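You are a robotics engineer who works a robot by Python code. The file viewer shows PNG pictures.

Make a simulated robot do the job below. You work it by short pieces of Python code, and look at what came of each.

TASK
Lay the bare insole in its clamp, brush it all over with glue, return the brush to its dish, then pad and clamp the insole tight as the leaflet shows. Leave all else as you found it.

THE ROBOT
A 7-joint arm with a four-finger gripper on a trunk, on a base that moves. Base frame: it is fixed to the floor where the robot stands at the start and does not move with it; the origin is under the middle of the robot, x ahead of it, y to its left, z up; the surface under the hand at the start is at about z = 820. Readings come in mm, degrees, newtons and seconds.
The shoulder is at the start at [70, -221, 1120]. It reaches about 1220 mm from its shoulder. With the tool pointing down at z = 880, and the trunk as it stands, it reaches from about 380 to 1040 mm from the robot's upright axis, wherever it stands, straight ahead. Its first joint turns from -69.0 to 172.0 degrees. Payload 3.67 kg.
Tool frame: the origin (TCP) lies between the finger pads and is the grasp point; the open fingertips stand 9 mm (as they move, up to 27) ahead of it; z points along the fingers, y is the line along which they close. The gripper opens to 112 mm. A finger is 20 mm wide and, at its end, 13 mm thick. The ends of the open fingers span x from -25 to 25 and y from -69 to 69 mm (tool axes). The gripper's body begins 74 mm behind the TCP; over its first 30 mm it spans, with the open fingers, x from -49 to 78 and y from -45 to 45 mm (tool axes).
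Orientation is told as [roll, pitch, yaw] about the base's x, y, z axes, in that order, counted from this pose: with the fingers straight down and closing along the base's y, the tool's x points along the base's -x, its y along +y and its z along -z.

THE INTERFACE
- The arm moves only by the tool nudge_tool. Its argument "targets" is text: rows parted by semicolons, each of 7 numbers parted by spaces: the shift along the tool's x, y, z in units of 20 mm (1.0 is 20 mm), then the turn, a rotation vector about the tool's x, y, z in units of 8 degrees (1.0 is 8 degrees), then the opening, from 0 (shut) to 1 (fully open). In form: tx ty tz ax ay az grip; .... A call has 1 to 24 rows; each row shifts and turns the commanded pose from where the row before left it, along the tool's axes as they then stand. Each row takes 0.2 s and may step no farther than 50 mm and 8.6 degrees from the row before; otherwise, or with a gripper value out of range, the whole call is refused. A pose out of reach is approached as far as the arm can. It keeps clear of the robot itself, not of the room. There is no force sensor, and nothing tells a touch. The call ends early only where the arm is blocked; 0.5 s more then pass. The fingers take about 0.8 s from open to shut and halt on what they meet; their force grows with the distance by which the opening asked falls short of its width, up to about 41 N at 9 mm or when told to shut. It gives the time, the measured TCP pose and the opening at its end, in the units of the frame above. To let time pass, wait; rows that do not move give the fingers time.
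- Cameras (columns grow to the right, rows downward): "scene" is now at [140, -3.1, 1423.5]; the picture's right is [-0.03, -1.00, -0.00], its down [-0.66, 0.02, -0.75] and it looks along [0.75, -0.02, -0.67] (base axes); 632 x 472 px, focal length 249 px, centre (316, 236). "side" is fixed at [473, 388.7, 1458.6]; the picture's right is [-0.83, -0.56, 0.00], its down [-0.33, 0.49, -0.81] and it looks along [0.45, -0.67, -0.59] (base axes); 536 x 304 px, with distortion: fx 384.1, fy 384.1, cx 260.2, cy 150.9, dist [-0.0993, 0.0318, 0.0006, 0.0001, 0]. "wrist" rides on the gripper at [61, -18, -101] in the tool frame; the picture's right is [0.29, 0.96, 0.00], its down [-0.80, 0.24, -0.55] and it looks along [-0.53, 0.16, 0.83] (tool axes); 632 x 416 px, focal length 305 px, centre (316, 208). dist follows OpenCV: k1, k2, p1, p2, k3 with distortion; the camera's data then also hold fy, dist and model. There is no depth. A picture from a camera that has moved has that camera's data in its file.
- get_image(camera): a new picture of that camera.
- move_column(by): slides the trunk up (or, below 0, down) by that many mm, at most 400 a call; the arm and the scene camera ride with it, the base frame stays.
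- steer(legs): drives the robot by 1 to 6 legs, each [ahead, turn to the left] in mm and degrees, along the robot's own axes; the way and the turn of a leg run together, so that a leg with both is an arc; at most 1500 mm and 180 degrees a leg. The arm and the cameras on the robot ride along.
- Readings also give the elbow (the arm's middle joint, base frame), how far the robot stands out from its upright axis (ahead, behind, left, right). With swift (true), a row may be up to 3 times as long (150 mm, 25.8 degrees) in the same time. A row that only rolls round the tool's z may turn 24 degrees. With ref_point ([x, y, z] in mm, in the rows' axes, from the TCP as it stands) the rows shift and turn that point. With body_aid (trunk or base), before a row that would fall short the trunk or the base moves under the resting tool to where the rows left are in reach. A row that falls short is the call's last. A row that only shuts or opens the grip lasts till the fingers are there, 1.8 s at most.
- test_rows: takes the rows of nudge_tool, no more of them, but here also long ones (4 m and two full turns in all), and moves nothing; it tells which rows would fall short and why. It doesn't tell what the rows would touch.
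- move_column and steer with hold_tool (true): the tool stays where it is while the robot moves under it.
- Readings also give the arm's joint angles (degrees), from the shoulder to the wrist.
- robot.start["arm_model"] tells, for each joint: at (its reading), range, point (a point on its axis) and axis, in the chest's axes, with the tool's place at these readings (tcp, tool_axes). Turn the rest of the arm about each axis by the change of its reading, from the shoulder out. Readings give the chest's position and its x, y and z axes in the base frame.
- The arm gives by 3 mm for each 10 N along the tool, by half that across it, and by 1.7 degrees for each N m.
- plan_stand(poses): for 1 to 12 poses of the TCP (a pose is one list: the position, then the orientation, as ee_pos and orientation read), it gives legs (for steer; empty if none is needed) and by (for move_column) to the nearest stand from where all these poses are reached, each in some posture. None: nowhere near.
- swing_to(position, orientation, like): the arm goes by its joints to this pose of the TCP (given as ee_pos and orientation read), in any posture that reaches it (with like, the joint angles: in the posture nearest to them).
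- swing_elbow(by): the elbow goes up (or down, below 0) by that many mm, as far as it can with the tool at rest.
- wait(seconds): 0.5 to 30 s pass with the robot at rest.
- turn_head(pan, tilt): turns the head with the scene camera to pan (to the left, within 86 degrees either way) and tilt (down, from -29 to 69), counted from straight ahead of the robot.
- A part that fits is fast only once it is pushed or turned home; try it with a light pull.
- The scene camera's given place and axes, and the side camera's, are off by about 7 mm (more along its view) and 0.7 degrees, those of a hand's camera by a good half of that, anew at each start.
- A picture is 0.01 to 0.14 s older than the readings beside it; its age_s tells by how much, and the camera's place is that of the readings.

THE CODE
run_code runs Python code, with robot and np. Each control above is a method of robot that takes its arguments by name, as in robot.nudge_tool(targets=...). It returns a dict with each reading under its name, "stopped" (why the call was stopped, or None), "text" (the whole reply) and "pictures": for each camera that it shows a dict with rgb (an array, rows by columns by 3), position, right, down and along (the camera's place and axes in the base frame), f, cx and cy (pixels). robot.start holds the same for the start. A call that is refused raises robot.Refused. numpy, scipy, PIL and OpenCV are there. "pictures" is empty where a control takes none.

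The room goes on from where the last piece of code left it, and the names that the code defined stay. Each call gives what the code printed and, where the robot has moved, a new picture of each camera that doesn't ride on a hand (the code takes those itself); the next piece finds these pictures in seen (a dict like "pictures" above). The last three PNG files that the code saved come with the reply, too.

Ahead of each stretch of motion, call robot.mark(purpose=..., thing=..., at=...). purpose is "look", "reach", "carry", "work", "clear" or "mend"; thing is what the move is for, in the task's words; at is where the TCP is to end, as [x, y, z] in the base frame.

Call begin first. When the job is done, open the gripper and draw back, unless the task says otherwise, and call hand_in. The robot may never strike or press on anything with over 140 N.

Request:
begin()

```text
The code runs in /workdir/runs/start0.
time_s: 0.0
ee_pos: [509.2, -250.7, 1001.3]
orientation: [0.0, 0.0, 0.0]
gripper_width: 111.9
joint angles: [155.7, 47.3, 26.9, 135.1, 116.6, 61.2, -122.7]
elbow: [250.6, -588.8, 1438.2]
trunk travel left (down, up): [-568.0, 272.0]
robot x, y, heading: [-0.9, -2.9, -0.3]
stands out: [573.0, 280.0, 300.0, 687.0]
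chest position: [0.8, -0.8, 1121.2]
chest axes: [[1.0, 0.0, -0.0001], [0.0, 1.0, 0.0005], [0.0001, -0.0005, 1.0]]
head pan, tilt: [-1.5, 41.7]
at 0 s; pictures: scene, side
```

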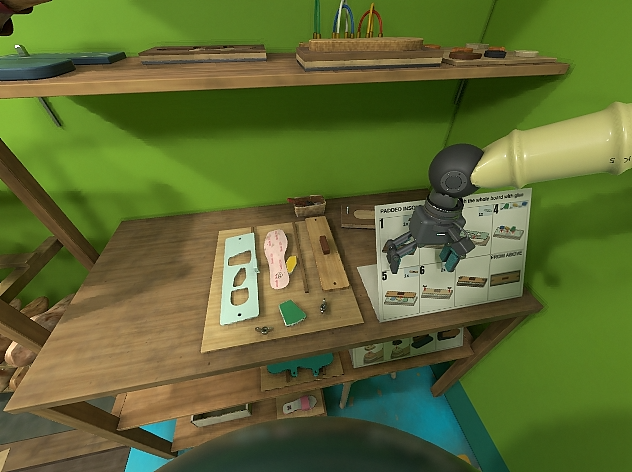

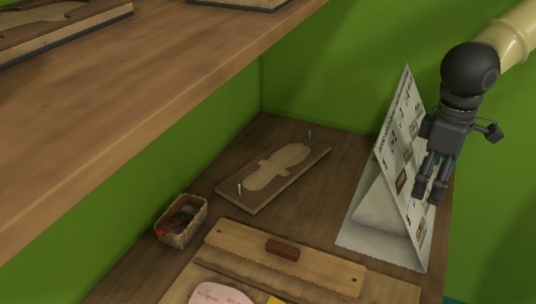

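```python
from PIL import Image
import cv2
print(robot.start.keys())
print(robot.start['arm_model'])
def save(p,name,box=None,s=1):
    im=Image.fromarray(np.asarray(p['rgb']).astype(np.uint8))
    if box: im=im.crop(box)
    if s!=1: im=im.resize((int(im.width*s),int(im.height*s)),Image.LANCZOS)
    im.save(name)
sc=robot.get_image(camera='scene')['pictures']['scene']
w=robot.get_image(camera='wrist')['pictures']['wrist']
print({k:v for k,v in w.items() if k!='rgb'})
print({k:v for k,v in sc.items() if k!='rgb'})
save(sc,'a.png',(190,180,390,360),5)
save(sc,'b.png',(360,175,545,335),6)
save(w,'c.png',None,2)
```

```text
dict_keys(['stopped', 'text', 'time_s', 'ee_pos', 'orientation', 'gripper_width', 'joint angles', 'elbow', 'trunk travel left (down, up)', 'robot x, y, heading', 'stands out', 'chest position', 'chest axes', 'head pan, tilt', 'pictures', 'arm_model'])
{'at': [155.74, 47.31, 26.95, 135.06, 116.59, 61.2, -122.71], 'range': [[-66.0, 170.0], [-23.0, 147.0], [-147.0, 147.0], [2.0, 144.0], [-164.0, 164.0], [-115.0, 115.0], [-172.0, 172.0]], 'point': [[69.9, -135.6, 0.2], [69.9, -220.9, 0.2], [113.3, -335.6, 96.7], [249.4, -591.8, 319.5], [353.9, -489.6, 259.8], [508.5, -249.0, 102.5], [508.5, -249.0, 47.5]], 'axis': [[0.0, -1.0, 0.0005], [0.9117, -0.0002, -0.4108], [0.2785, -0.7348, 0.6185], [-0.144, 0.6048, 0.7833], [0.4736, 0.7371, -0.482], [-0.8414, 0.5404, -0.0004], [0.0001, -0.0005, -1.0]], 'slides': [False, False, False, False, False, False, False], 'tcp': [508.5, -249.1, -119.0], 'tool_axes': [[-1.0, 0.0, -0.0001], [0.0, 1.0, -0.0005], [0.0001, -0.0005, -1.0]]}
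{'position': array([ 447.7, -268.3, 1101.5]), 'right': array([-0.2879,  0.9577, -0.    ]), 'down': array([0.7977, 0.2398, 0.5534]), 'along': array([ 0.53  ,  0.1593, -0.8329]), 'f': 305.1, 'cx': 316.0, 'cy': 208.0, 'age_s': 0.035}
{'position': array([ 140. ,   -3.1, 1423.5]), 'right': array([-2.670e-02, -9.996e-01, -5.000e-04]), 'down': array([-0.6649,  0.0181, -0.7467]), 'along': array([ 0.7465, -0.0196, -0.6651]), 'f': 248.6, 'cx': 316.0, 'cy': 236.0, 'age_s': 0.044}
at 0 s; pictures: a.png, b.png, c.png
```

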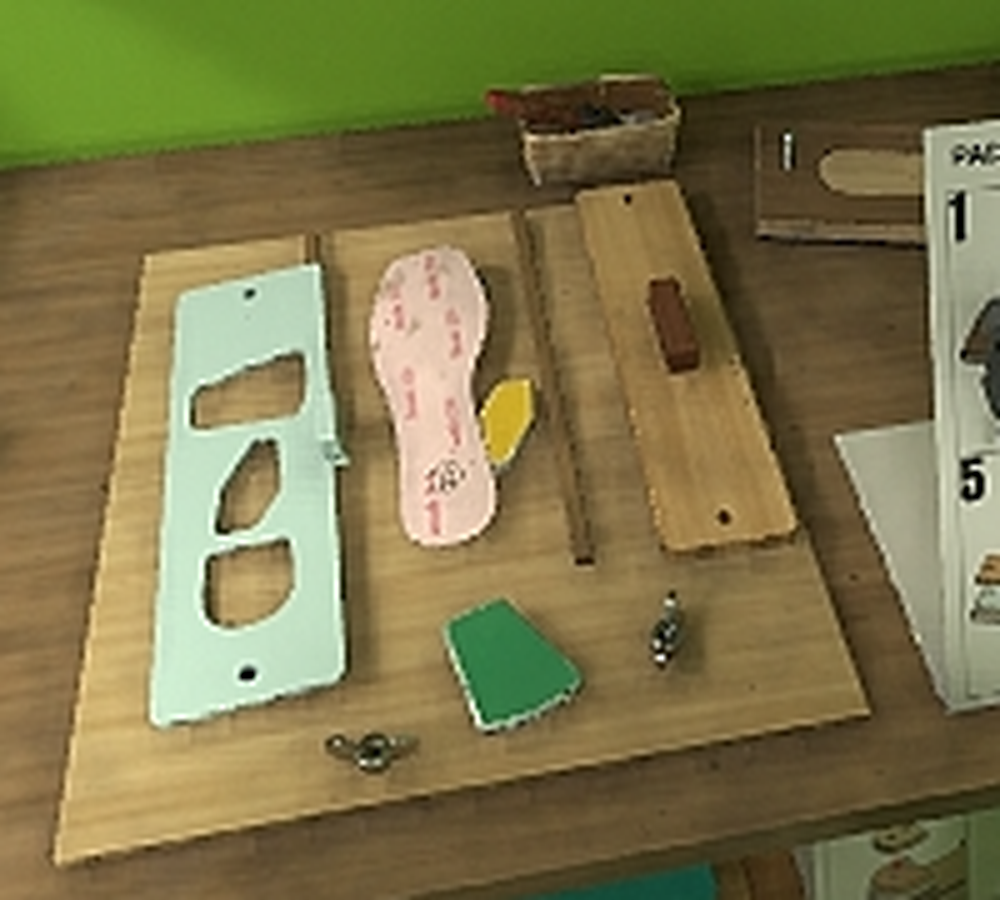

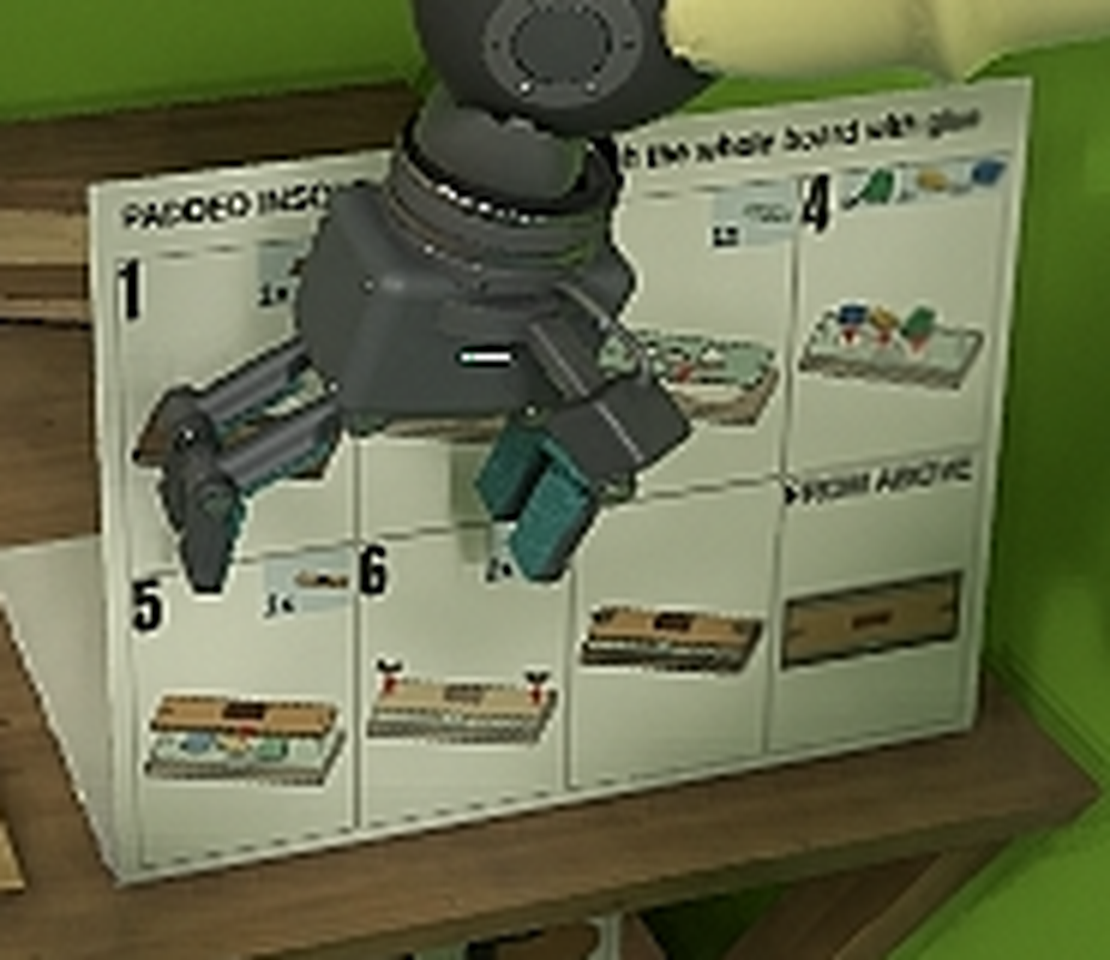

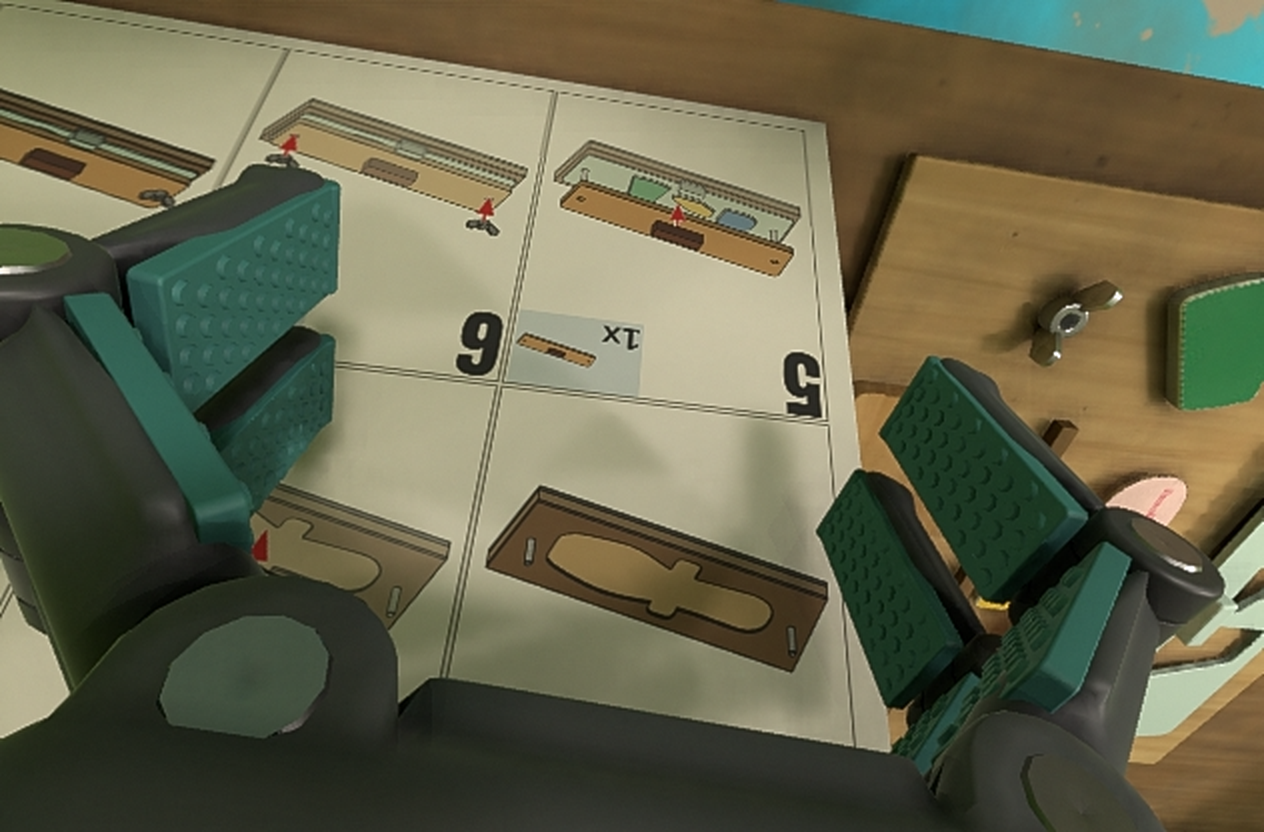

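```python
sd=robot.get_image(camera='side')['pictures']['side']
print({k:v for k,v in sd.items() if k!='rgb'})
save(sd,'a.png',(130,100,400,304),5)
save(sc,'b.png',(120,0,560,90),3.5)
save(sc,'c.png',(170,320,490,450),4.5)
```

```text
{'position': array([ 473. ,  388.7, 1458.6]), 'right': array([-0.8298, -0.558 ,  0.    ]), 'down': array([-0.3281,  0.4879, -0.8089]), 'along': array([ 0.4514, -0.6712, -0.588 ]), 'f': 384.1, 'cx': 260.2, 'cy': 150.9, 'fy': 384.1, 'dist': array([-0.0993,  0.0318,  0.0006,  0.0001,  0.    ]), 'model': 'radial', 'age_s': 0.097}
at 0 s; pictures: a.png, b.png, c.png
```

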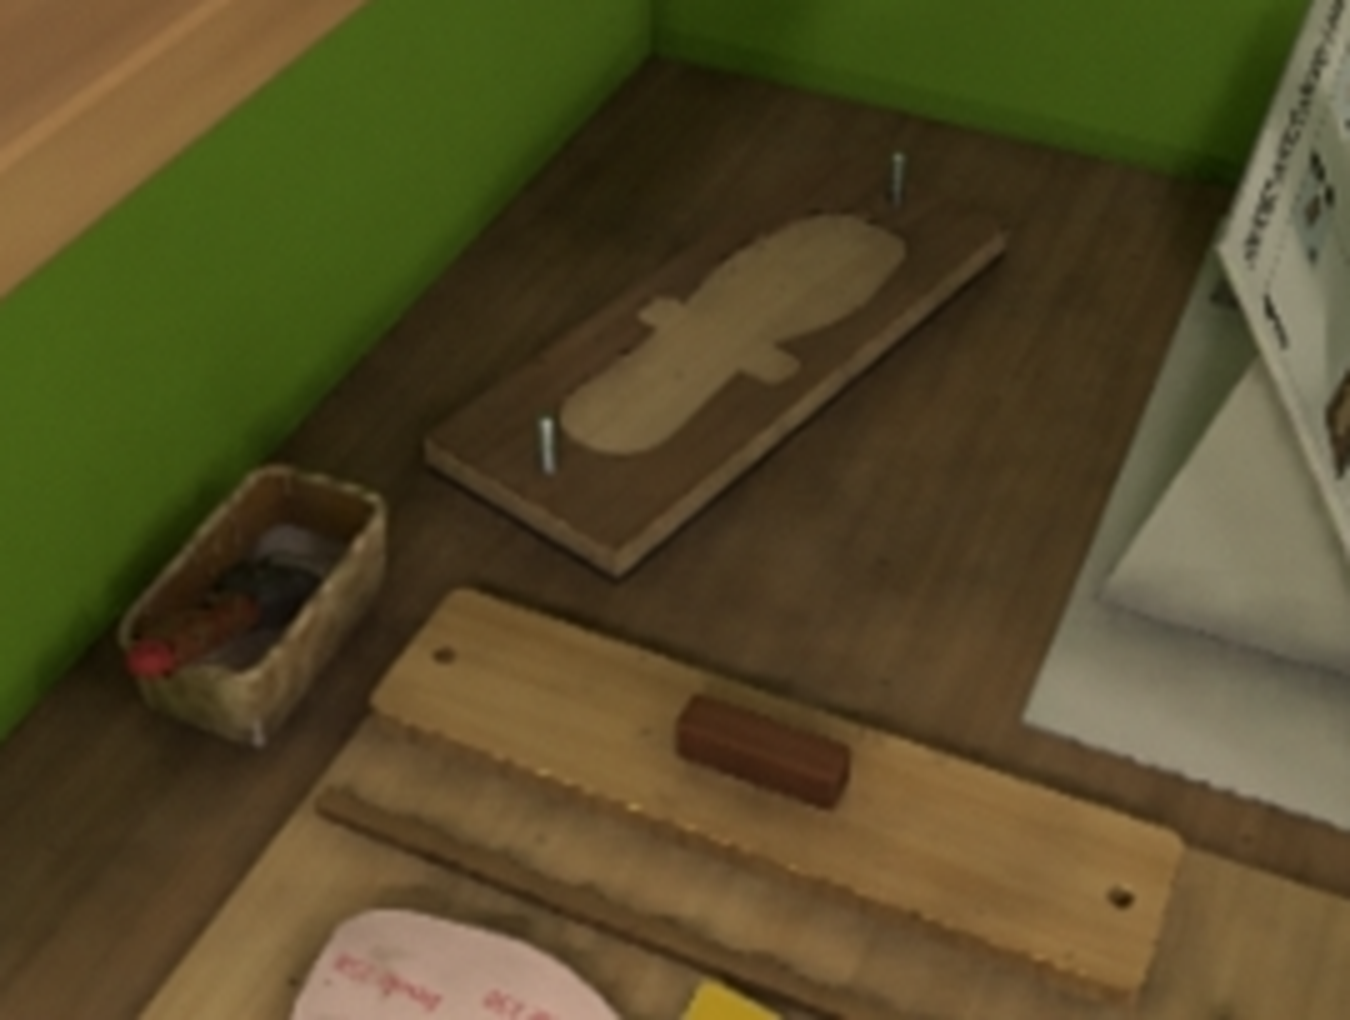

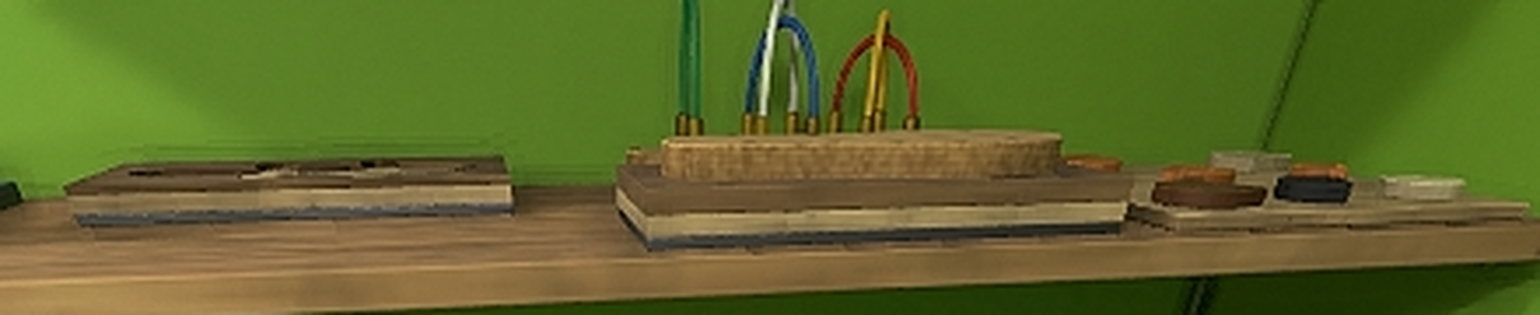

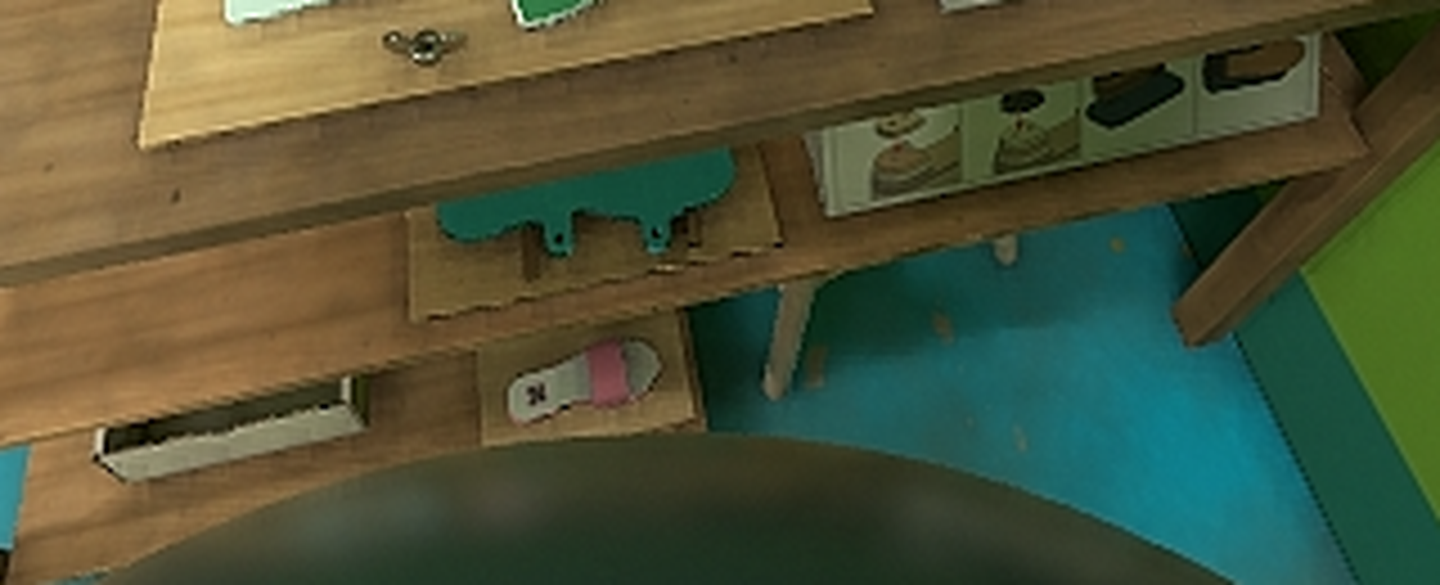

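```python
from scipy.spatial.transform import Rotation as Rot
def ray(p,u,v):
    if 'dist' in p:
        K=np.array([[p['f'],0,p['cx']],[0,p['fy'],p['cy']],[0,0,1]])
        x,y=cv2.undistortPoints(np.array([[[u,v]]],float),K,np.array(p['dist']))[0,0]
    else: x,y=(u-p['cx'])/p['f'],(v-p['cy'])/p['f']
    d=np.array(p['along'])+x*np.array(p['right'])+y*np.array(p['down'])
    return np.array(p['position'],float),d/np.linalg.norm(d)
def hit(p,u,v,z):
    o,d=ray(p,u,v); return o+d*(z-o[2])/d[2]
def proj(p,P):
    P=np.asarray(P,float); q=P-np.array(p['position'])
    Z=q@np.array(p['along']); x=q@np.array(p['right'])/Z; y=q@np.array(p['down'])/Z
    if 'dist' in p:
        k1,k2,p1,p2,k3=p['dist']; r2=x*x+y*y; f=1+k1*r2+k2*r2**2+k3*r2**3
        x,y=x*f+2*p1*x*y+p2*(r2+2*x*x), y*f+p1*(r2+2*y*y)+2*p2*x*y
    return np.stack([p['cx']+p['f']*x,p['cy']+p.get('fy',p['f'])*y],-1)
def tri(*obs):
    A=np.zeros((3,3));b=np.zeros(3);R=[]
    for p,u,v in obs:
        o,d=ray(p,u,v);M=np.eye(3)-np.outer(d,d);A+=M;b+=M@o;R.append((o,M))
    X=np.linalg.solve(A,b)
    return X,[round(float(np.linalg.norm(M@(X-o))),1) for o,M in R]
def ortho(p,z,x0,x1,y0,y1,s=2,name=None,grid=50,marks=None):
    # up = +x, left = +y
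    xs=x1-np.arange(int((x1-x0)*s))/s; ys=y1-np.arange(int((y1-y0)*s))/s
    X,Y=np.meshgrid(xs,ys,indexing='ij')
    uv=proj(p,np.stack([X,Y,np.full_like(X,z)],-1)).astype(np.float32)
    im=cv2.remap(np.asarray(p['rgb']).astype(np.uint8),uv[...,0],uv[...,1],cv2.INTER_CUBIC)
    im=np.ascontiguousarray(im)
    if grid:
        for x in range(int(np.ceil(x0/grid)*grid),int(x1),grid):
            r=int(round((x1-x)*s)); cv2.putText(im,str(x),(2,r-2),0,0.45,(255,255,0),1)
            for y in range(int(np.ceil(y0/grid)*grid),int(y1),grid):
                c=int(round((y1-y)*s)); cv2.drawMarker(im,(c,r),(0,255,255),cv2.MARKER_CROSS,7,1)
        for y in range(int(np.ceil(y0/grid)*grid),int(y1),grid):
            c=int(round((y1-y)*s)); cv2.putText(im,str(y),(c+2,14),0,0.45,(255,255,0),1)
    if marks is not None:
        for m in marks: cv2.circle(im,(int(round((y1-m[1])*s)),int(round((x1-m[0])*s))),1,(255,0,0),-1)
    if name: Image.fromarray(im).save(name)
    return im
ortho(sc,828,430,1000,-560,280,1.6,'a.png')
ortho(sd,828,430,1000,-560,280,1.6,'b.png')
# common points
print('lid far hole',tri((sc,190+628/5,180+199/5),(sd,130+444/5,100+655/5)))
print('lid near hole',tri((sc,190+724/5,180+517/5),(sd,130+1120/5,100+897/5)))
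print('stud top',tri((sc,190+788/5,180+133/5),(sd,130+546/5,100+418/5)))
print('stud base',tri((sc,190+788/5,180+168/5),(sd,130+548/5,100+472/5)))
print('brush end',tri((sc,190+497/5,180+100/5),(sd,130+150/5,100+660/5)))
print('rail end',tri((sc,190+518/5,180+213/5),(sd,130+325/5,100+795/5)))
```

```text
lid far hole (array([850.39342673, -17.24074229, 862.61222228]), [6.0, 6.0])
lid near hole (array([569.40046417, -64.74932202, 856.47086927]), [4.3, 4.3])
stud top (array([ 883.1261636 , -134.73082986,  894.02814613]), [7.3, 7.3])
stud base (array([ 885.4110362 , -137.2789494 ,  859.44206174]), [8.4, 8.4])
brush end (array([915.29392932,  78.19760137, 906.49167881]), [6.3, 6.3])
rail end (array([846.4535419 ,  62.41106311, 855.75782391]), [4.9, 4.9])
at 0 s; pictures: a.png, b.png
```

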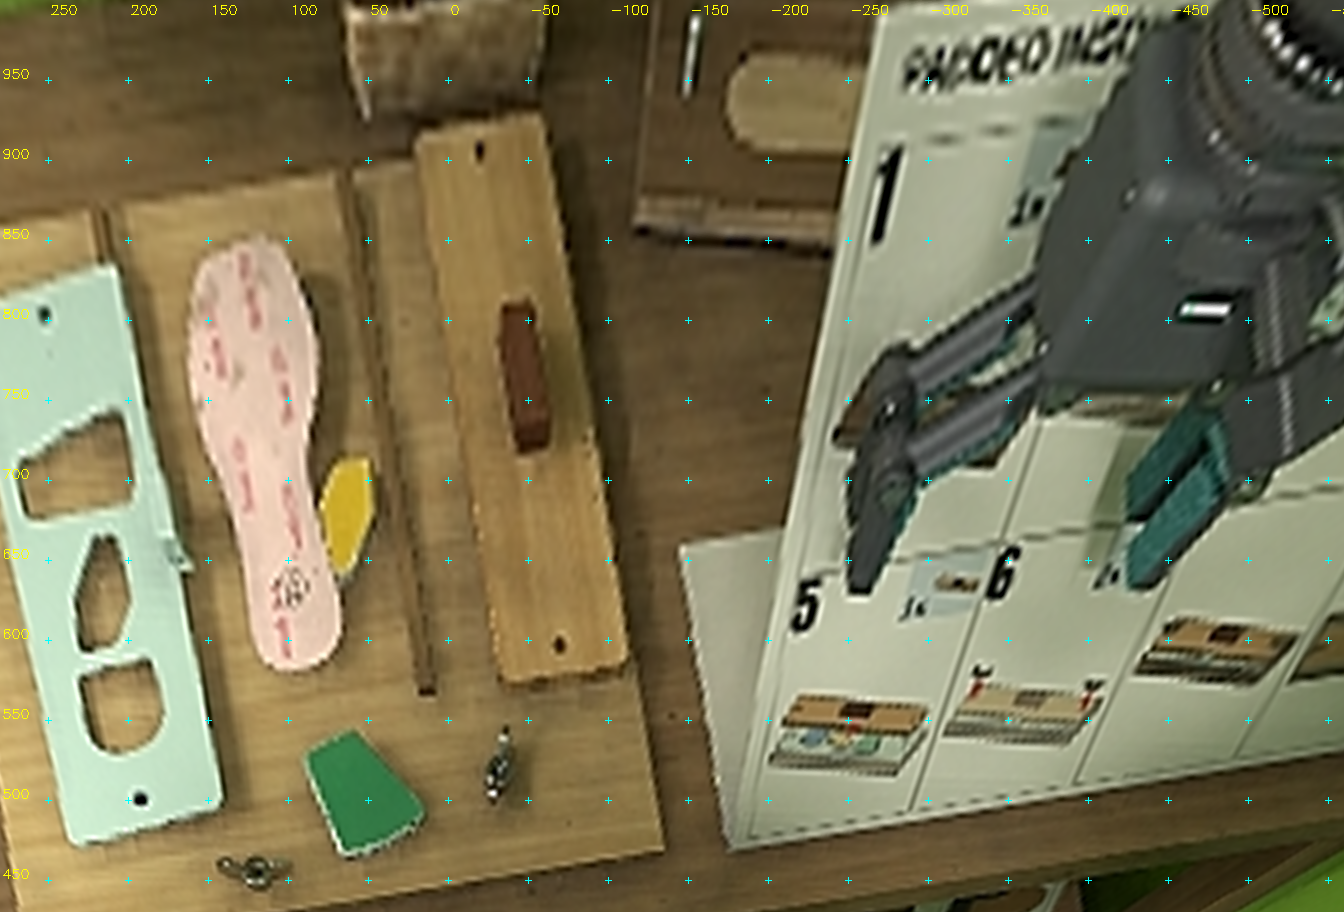

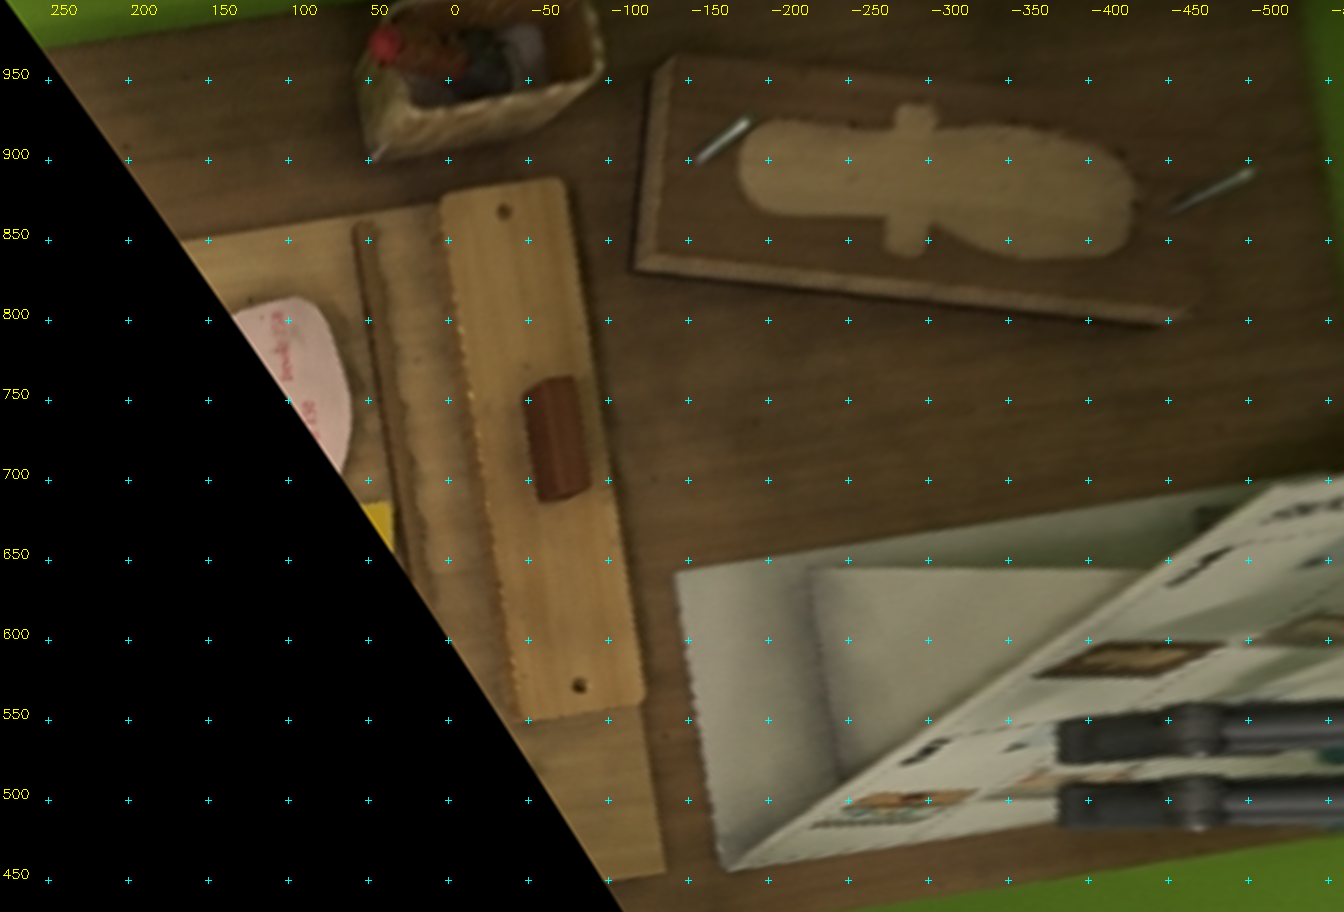

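```python
print('leaflet top-left',tri((sc,375,206),(sd,407.5,63.5)))
print('leaflet bottom-left',tri((sc,380,322),(sd,426,272)))
print('leaflet foot back-left',tri((sc,357.5,267.5),(sd,335,244)))
print('leaflet bottom-right',hit(sc,522.5,296.5,822))
for uv in [(546,307),(3,411),(122,218)]: print('bench corner',hit(sc,*uv,820))
print('bench back right',hit(sd,261,111,820), hit(sd,376,137,820),hit(sd,452,165,820))
# shelf front upper edge: intersect planes
def plane(p,a,b):
    o,d1=ray(p,*a);o,d2=ray(p,*b);n=np.cross(d1,d2);n/=np.linalg.norm(n);return o,n
save(sd,'a.png',None,2.5)
save(sc,'b.png',None,2.2)
Image.fromarray(np.ascontiguousarray(w['rgb'][::-1,::-1])).resize((1580,1040),Image.LANCZOS).save('c.png')
```

```text
leaflet top-left (array([ 554.20112396, -137.54242343, 1198.14265069]), [54.8, 54.8])
leaflet bottom-left (array([ 459.06039754, -171.3936209 ,  838.06689991]), [4.4, 4.4])
leaflet foot back-left (array([ 641.91623835, -141.29979755,  836.44843382]), [5.8, 5.8])
leaflet bottom-right [ 539.35769362 -603.37899382  822.        ]
bench corner [ 505.26636557 -648.09276305  820.        ]
bench corner [298.24799028 631.62935494 820.        ]
bench corner [945.93703876 747.16522714 820.        ]
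bench back right [1086.16318893 -527.76873865  820.        ] [ 714.25063496 -593.4191913   820.        ] [ 488.1712444  -580.46761192  820.        ]
at 0 s; pictures: a.png, b.png, c.png
```

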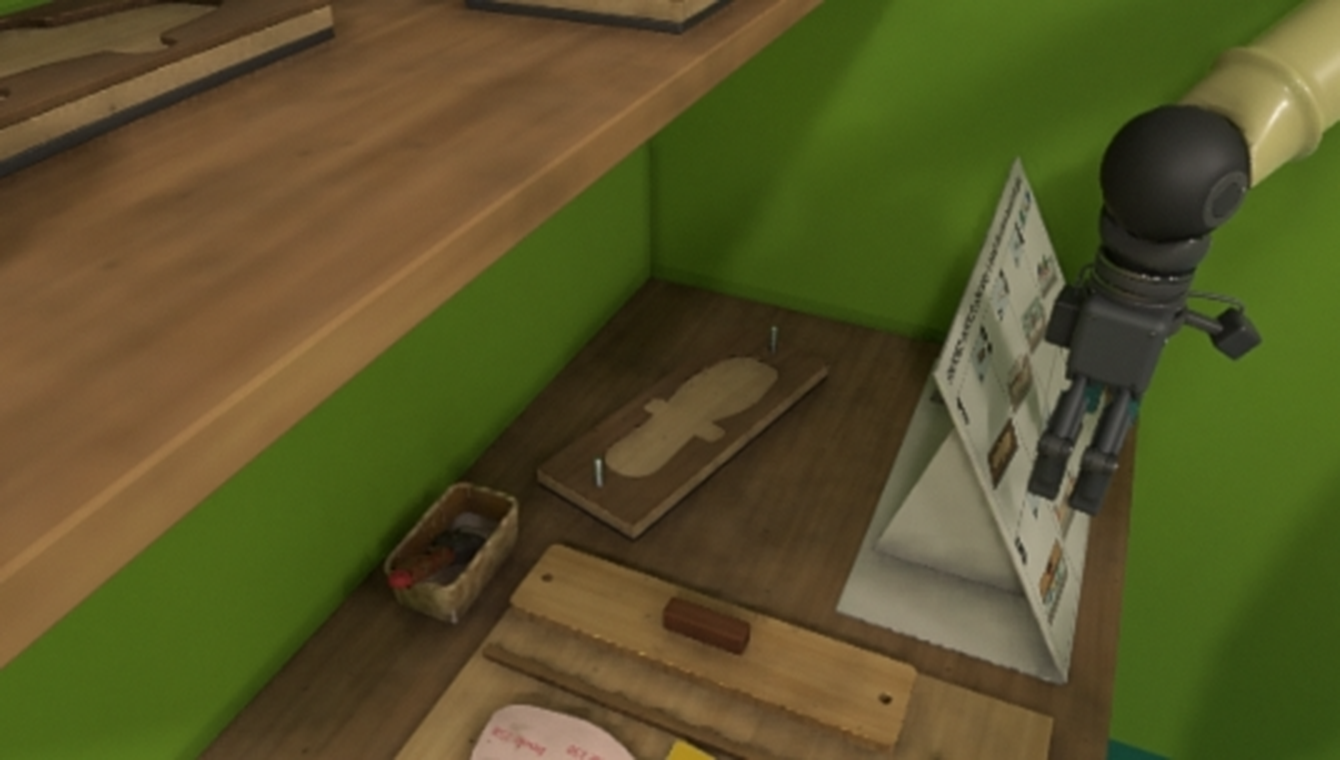

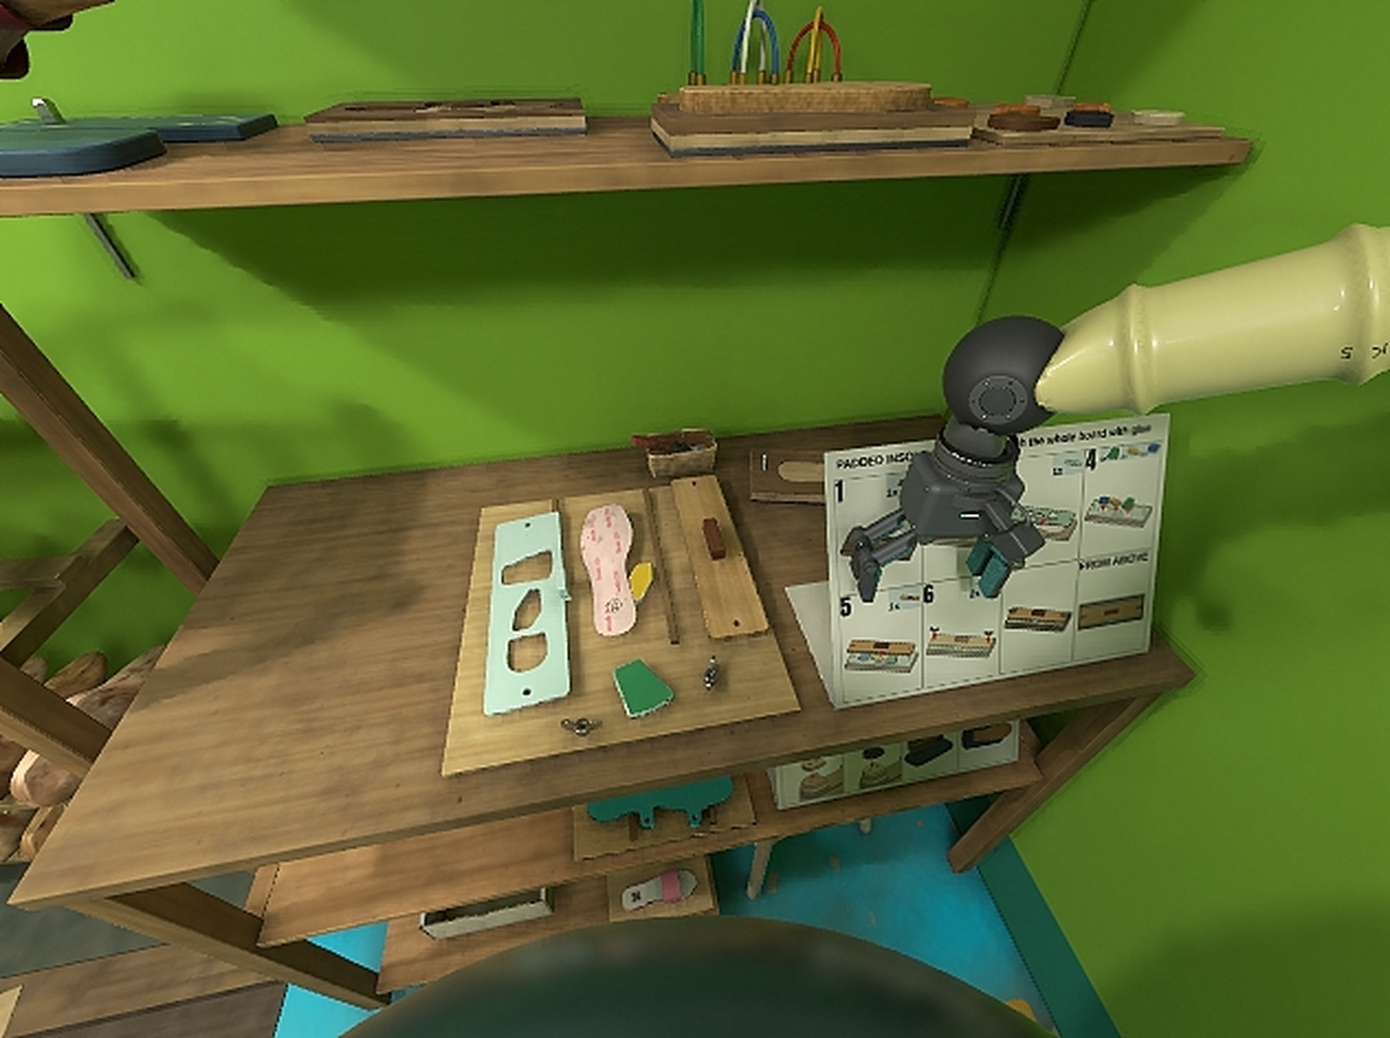

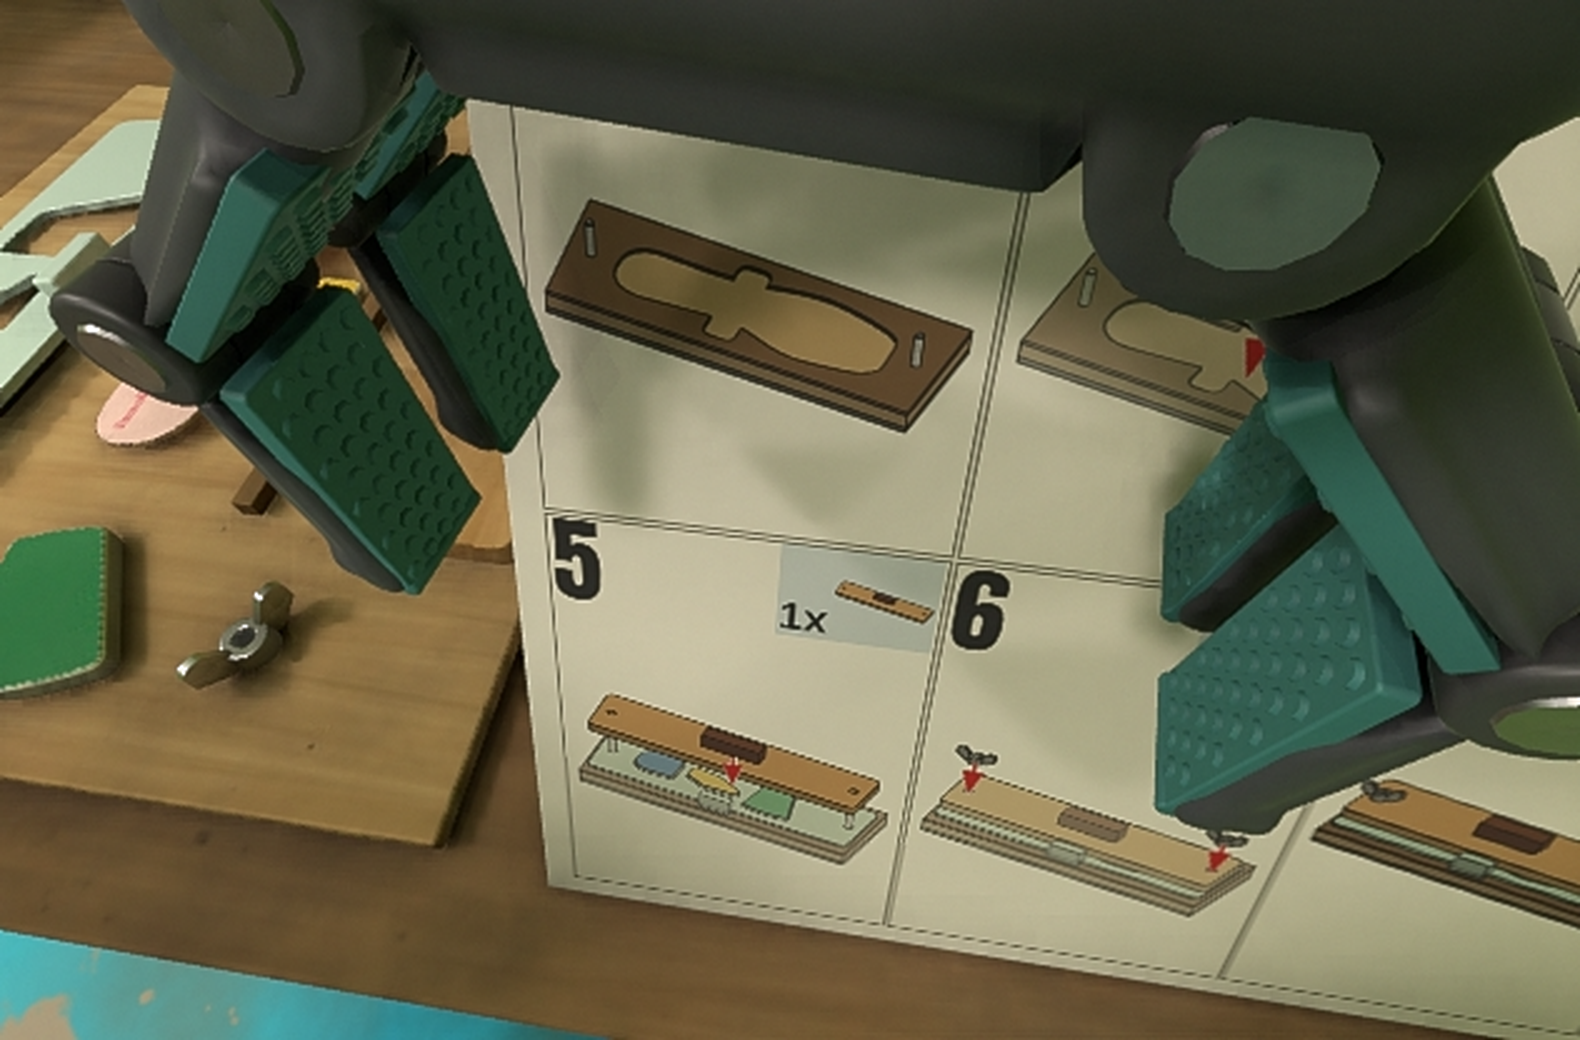

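```python
print('leaflet top-left',tri((sc,375,206),(sd,374,150)))
print('leaflet top-right',tri((sc,531.5,188),(sd,407.5,63.5)))
o1,n1=plane(sc,(0,98),(567,74)); o2,n2=plane(sd,(0,267),(328,0))
dl=np.cross(n1,n2);dl/=np.linalg.norm(dl);print('shelf lower edge dir',dl)
for y in (300,0,-300,-500):
    X=np.linalg.solve(np.array([n1,n2,[0,1,0]]),[n1@o1,n2@o2,y]);print(X)
print('wing nut',tri((sc,190+667/5,180+635/5),(w,1068/2,320/2)))
print('board corner',tri((sc,190+868/5,180+714/5),(w,913/2,155/2)))
print('rail near end',tri((sc,190+583/5,180+556/5),(w,1068/2,424/2)))
print('insole heel',tri((sc,190+450/5,180+546/5),(w,1170/2,478/2)))
print('leaflet corner',tri((sc,380,322),(w,826/2,123/2)))
for z in (820,835,850): print(z,hit(w,913/2,155/2,z),hit(sc,190+868/5,180+714/5,z))
```

```text
leaflet top-left (array([ 605.50197548, -148.0841646 , 1090.52760527]), [6.2, 6.2])
leaflet top-right (array([ 664.61817243, -550.31049329, 1093.04356973]), [8.8, 8.8])
shelf lower edge dir [-0.1442502  0.9895308 -0.004548 ]
[ 633.70709975  300.         1323.35253523]
[ 677.44000781    0.         1324.7313716 ]
[ 721.17291586 -300.         1326.11020797]
[ 750.32818789 -500.         1327.02943222]
wing nut (array([507.84836788, -33.69880052, 836.56208862]), [3.2, 3.2])
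board corner (array([ 465.24532235, -137.18202462,  825.5475005 ]), [3.9, 3.9])
rail near end (array([561.41338566,  11.5175591 , 832.3267069 ]), [4.5, 4.5])
insole heel (array([573.05471583,  88.75287058, 833.09395642]), [1.8, 1.8])
leaflet corner (array([ 464.37281423, -179.31324529,  829.49682136]), [3.9, 3.9])
820 [ 462.496463  -137.2999256  820.       ] [ 471.91448377 -136.50598568  820.        ]
835 [ 461.70801915 -144.28039137  835.        ] [ 463.66474515 -133.19017825  835.        ]
850 [ 460.91957529 -151.26085715  850.        ] [ 455.41500653 -129.87437082  850.        ]
at 0 s; pictures: none, as the robot has not moved
```

```python
import pickle
from scipy.spatial.transform import Slerp
R0=np.diag([-1.,1,-1])
def Rm(o): return Rot.from_euler('xyz',o,degrees=True).as_matrix()@R0
def Om(R): return Rot.from_matrix(R@R0).as_euler('xyz',degrees=True)
S={'p':np.array(robot.start['ee_pos'],float),'R':Rm(robot.start['orientation']),'g':1.0,'last':robot.start}
def rows_for(poses,p=None,R=None):
    p=S['p'].copy() if p is None else p; R=S['R'].copy() if R is None else R; out=[]
    for q,Q,g in poses:
        t=R.T@(q-p)/20; a=np.degrees(Rot.from_matrix(R.T@Q).as_rotvec())/8
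        out.append(' '.join('%.5f'%v for v in [*t,*a,g])); p,R=q,Q
    return out
def plan(wps,v=40,wv=8.0,blend=25,ease=True,endv=0.3):
    # wps: list of (pos, ori or None, grip or None); rounded polyline, eased at both ends
    P=[S['p'].copy()];Rs=[S['R'].copy()];G=[S['g']]
    for q,o,g in wps:
        P.append(np.array(q,float)); Rs.append(Rs[-1] if o is None else (o if np.shape(o)==(3,3) else Rm(o))); G.append(G[-1] if g is None else g)
    c=[max(np.linalg.norm(P[i+1]-P[i])/v,np.degrees(Rot.from_matrix(Rs[i].T@Rs[i+1]).magnitude())/wv,1e-3) for i in range(len(P)-1)]
    T=np.r_[0,np.cumsum(c)];P=np.array(P);sl=Slerp(T,Rot.from_matrix(Rs))
    def lin(t): return np.array([np.interp(t,T,P[:,k]) for k in range(3)])
    def pos(t):
        for i in range(1,len(T)-1):
            L0=np.linalg.norm(P[i]-P[i-1]);L1=np.linalg.norm(P[i+1]-P[i])
            if min(L0,L1)<1e-6: continue
            a=c[i-1]*min(.5,blend/L0);b=c[i]*min(.5,blend/L1)
            if T[i]-a<t<T[i]+b:
                s=(t-T[i]+a)/a/2 if t<T[i] else .5+(t-T[i])/b/2
                return (1-s)**2*lin(T[i]-a)+2*s*(1-s)*P[i]+s*s*lin(T[i]+b)
        return lin(t)
    n=1
    while True:
        wt=np.ones(n)
        if ease and n>=3: wt[0]=.5; wt[-1]=endv; wt[-2]=min(wt[-2],.7)
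        if wt.sum()>=T[-1]-1e-9: break
        n+=1
    ts=np.minimum(np.cumsum(wt)/wt.sum()*T[-1],T[-1])
    return [(pos(t),sl(t).as_matrix(),float(np.interp(t,T,G))) for t in ts]
def report(r):
    pm=np.array(r['ee_pos']);Rr=Rm(r['orientation'])
    print('t',r['time_s'],'pos',r['ee_pos'],'ori',r['orientation'],'w',r['gripper_width'],'err',np.round(pm-S['p'],1),np.round(np.degrees(Rot.from_matrix(Rr@S['R'].T).as_rotvec()),2),'stop',r['stopped'])
    print('   joints',r['joint angles'],'elbow',r['elbow'],'chest',r['chest position'])
def run(poses,quiet=False,**kw):
    for i in range(0,len(poses),24):
        ch=poses[i:i+24]
        r=robot.nudge_tool(targets='; '.join(rows_for(ch)),**kw)
        S['p'],S['R'],S['g']=ch[-1][0].copy(),ch[-1][1].copy(),ch[-1][2];S['last']=r
        if r['stopped']:
            report(r);print(r['text']);S['p']=np.array(r['ee_pos'],float);S['R']=Rm(r['orientation']);raise RuntimeError('stopped')
    if not quiet: report(r)
    return r
def go(wps,quiet=False,**kw): return run(plan(wps,**kw),quiet)
def grip(g,quiet=False): return run([(S['p'].copy(),S['R'].copy(),g)],quiet)
def test(poses):
    r=robot.test_rows(targets='; '.join(rows_for(poses))); print(r['text'])
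W=[dict(w,ee=np.array(robot.start['ee_pos'],float),R=Rm(robot.start['orientation']),gw=111.9)]
def snap(name=None,s=2):
    r=robot.get_image(camera='wrist');p=r['pictures']['wrist'];L=r if 'ee_pos' in r else S['last']
    p=dict(p,ee=np.array(L['ee_pos'],float),R=Rm(L['orientation']),gw=L['gripper_width']);W.append(p)
    if name: show(p,name,s=s)
    print('wrist picture',len(W)-1);return p
def show(p,name,box=None,s=2,marks=None):
    # shown turned by 180 deg; box in turned coordinates
    im=Image.fromarray(np.ascontiguousarray(np.asarray(p['rgb']).astype(np.uint8)[::-1,::-1]))
    x0=y0=0
    if box: im=im.crop(box);x0,y0=box[:2]
    im=np.array(im.resize((int(im.width*s),int(im.height*s)),Image.LANCZOS))
    if marks is not None:
        for u,v in marks:
            if np.isfinite(u) and abs(u)<5000 and abs(v)<5000: cv2.circle(im,(int(round((632-u-x0)*s-.5)),int(round((416-v-y0)*s-.5))),1,(255,0,255),-1)
    Image.fromarray(im).save(name)
robot.mark(purpose='reach',thing='insole',at=[690,100,850])
go([([507,-110,1005],None,None),([530,20,1005],[0,0,3],None)])
snap('a.png')
go([([620,90,985],[0,0,6],None)])
snap('b.png')
sc1=robot.get_image(camera='scene')['pictures']['scene']
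save(sc1,'c.png',(360,175,545,335),7)
```

```text
t 2.2 pos [529.4, 20.4, 1005.6] ori [0.1, 0.2, 2.6] w 111.9 err [-0.6  0.4  0.6] [ 0.09  0.2  -0.4 ] stop None
   joints [141.8, 17.6, 49.2, 124.5, 128.5, 52.6, -107.9] elbow [400.1, -353.4, 1499.8] chest [1.0, -0.5, 1120.8]
wrist picture 1
t 3.8 pos [619.3, 90.2, 984.1] ori [-0.1, -0.1, 5.9] w 111.9 err [-0.7  0.2 -0.9] [-0.09 -0.11 -0.1 ] stop None
   joints [133.4, 10.3, 51.0, 109.5, 128.8, 55.6, -114.6] elbow [459.7, -288.2, 1458.6] chest [0.5, -1.0, 1121.8]
wrist picture 2
at 4 s; pictures: scene, side, a.png, b.png, c.png
```

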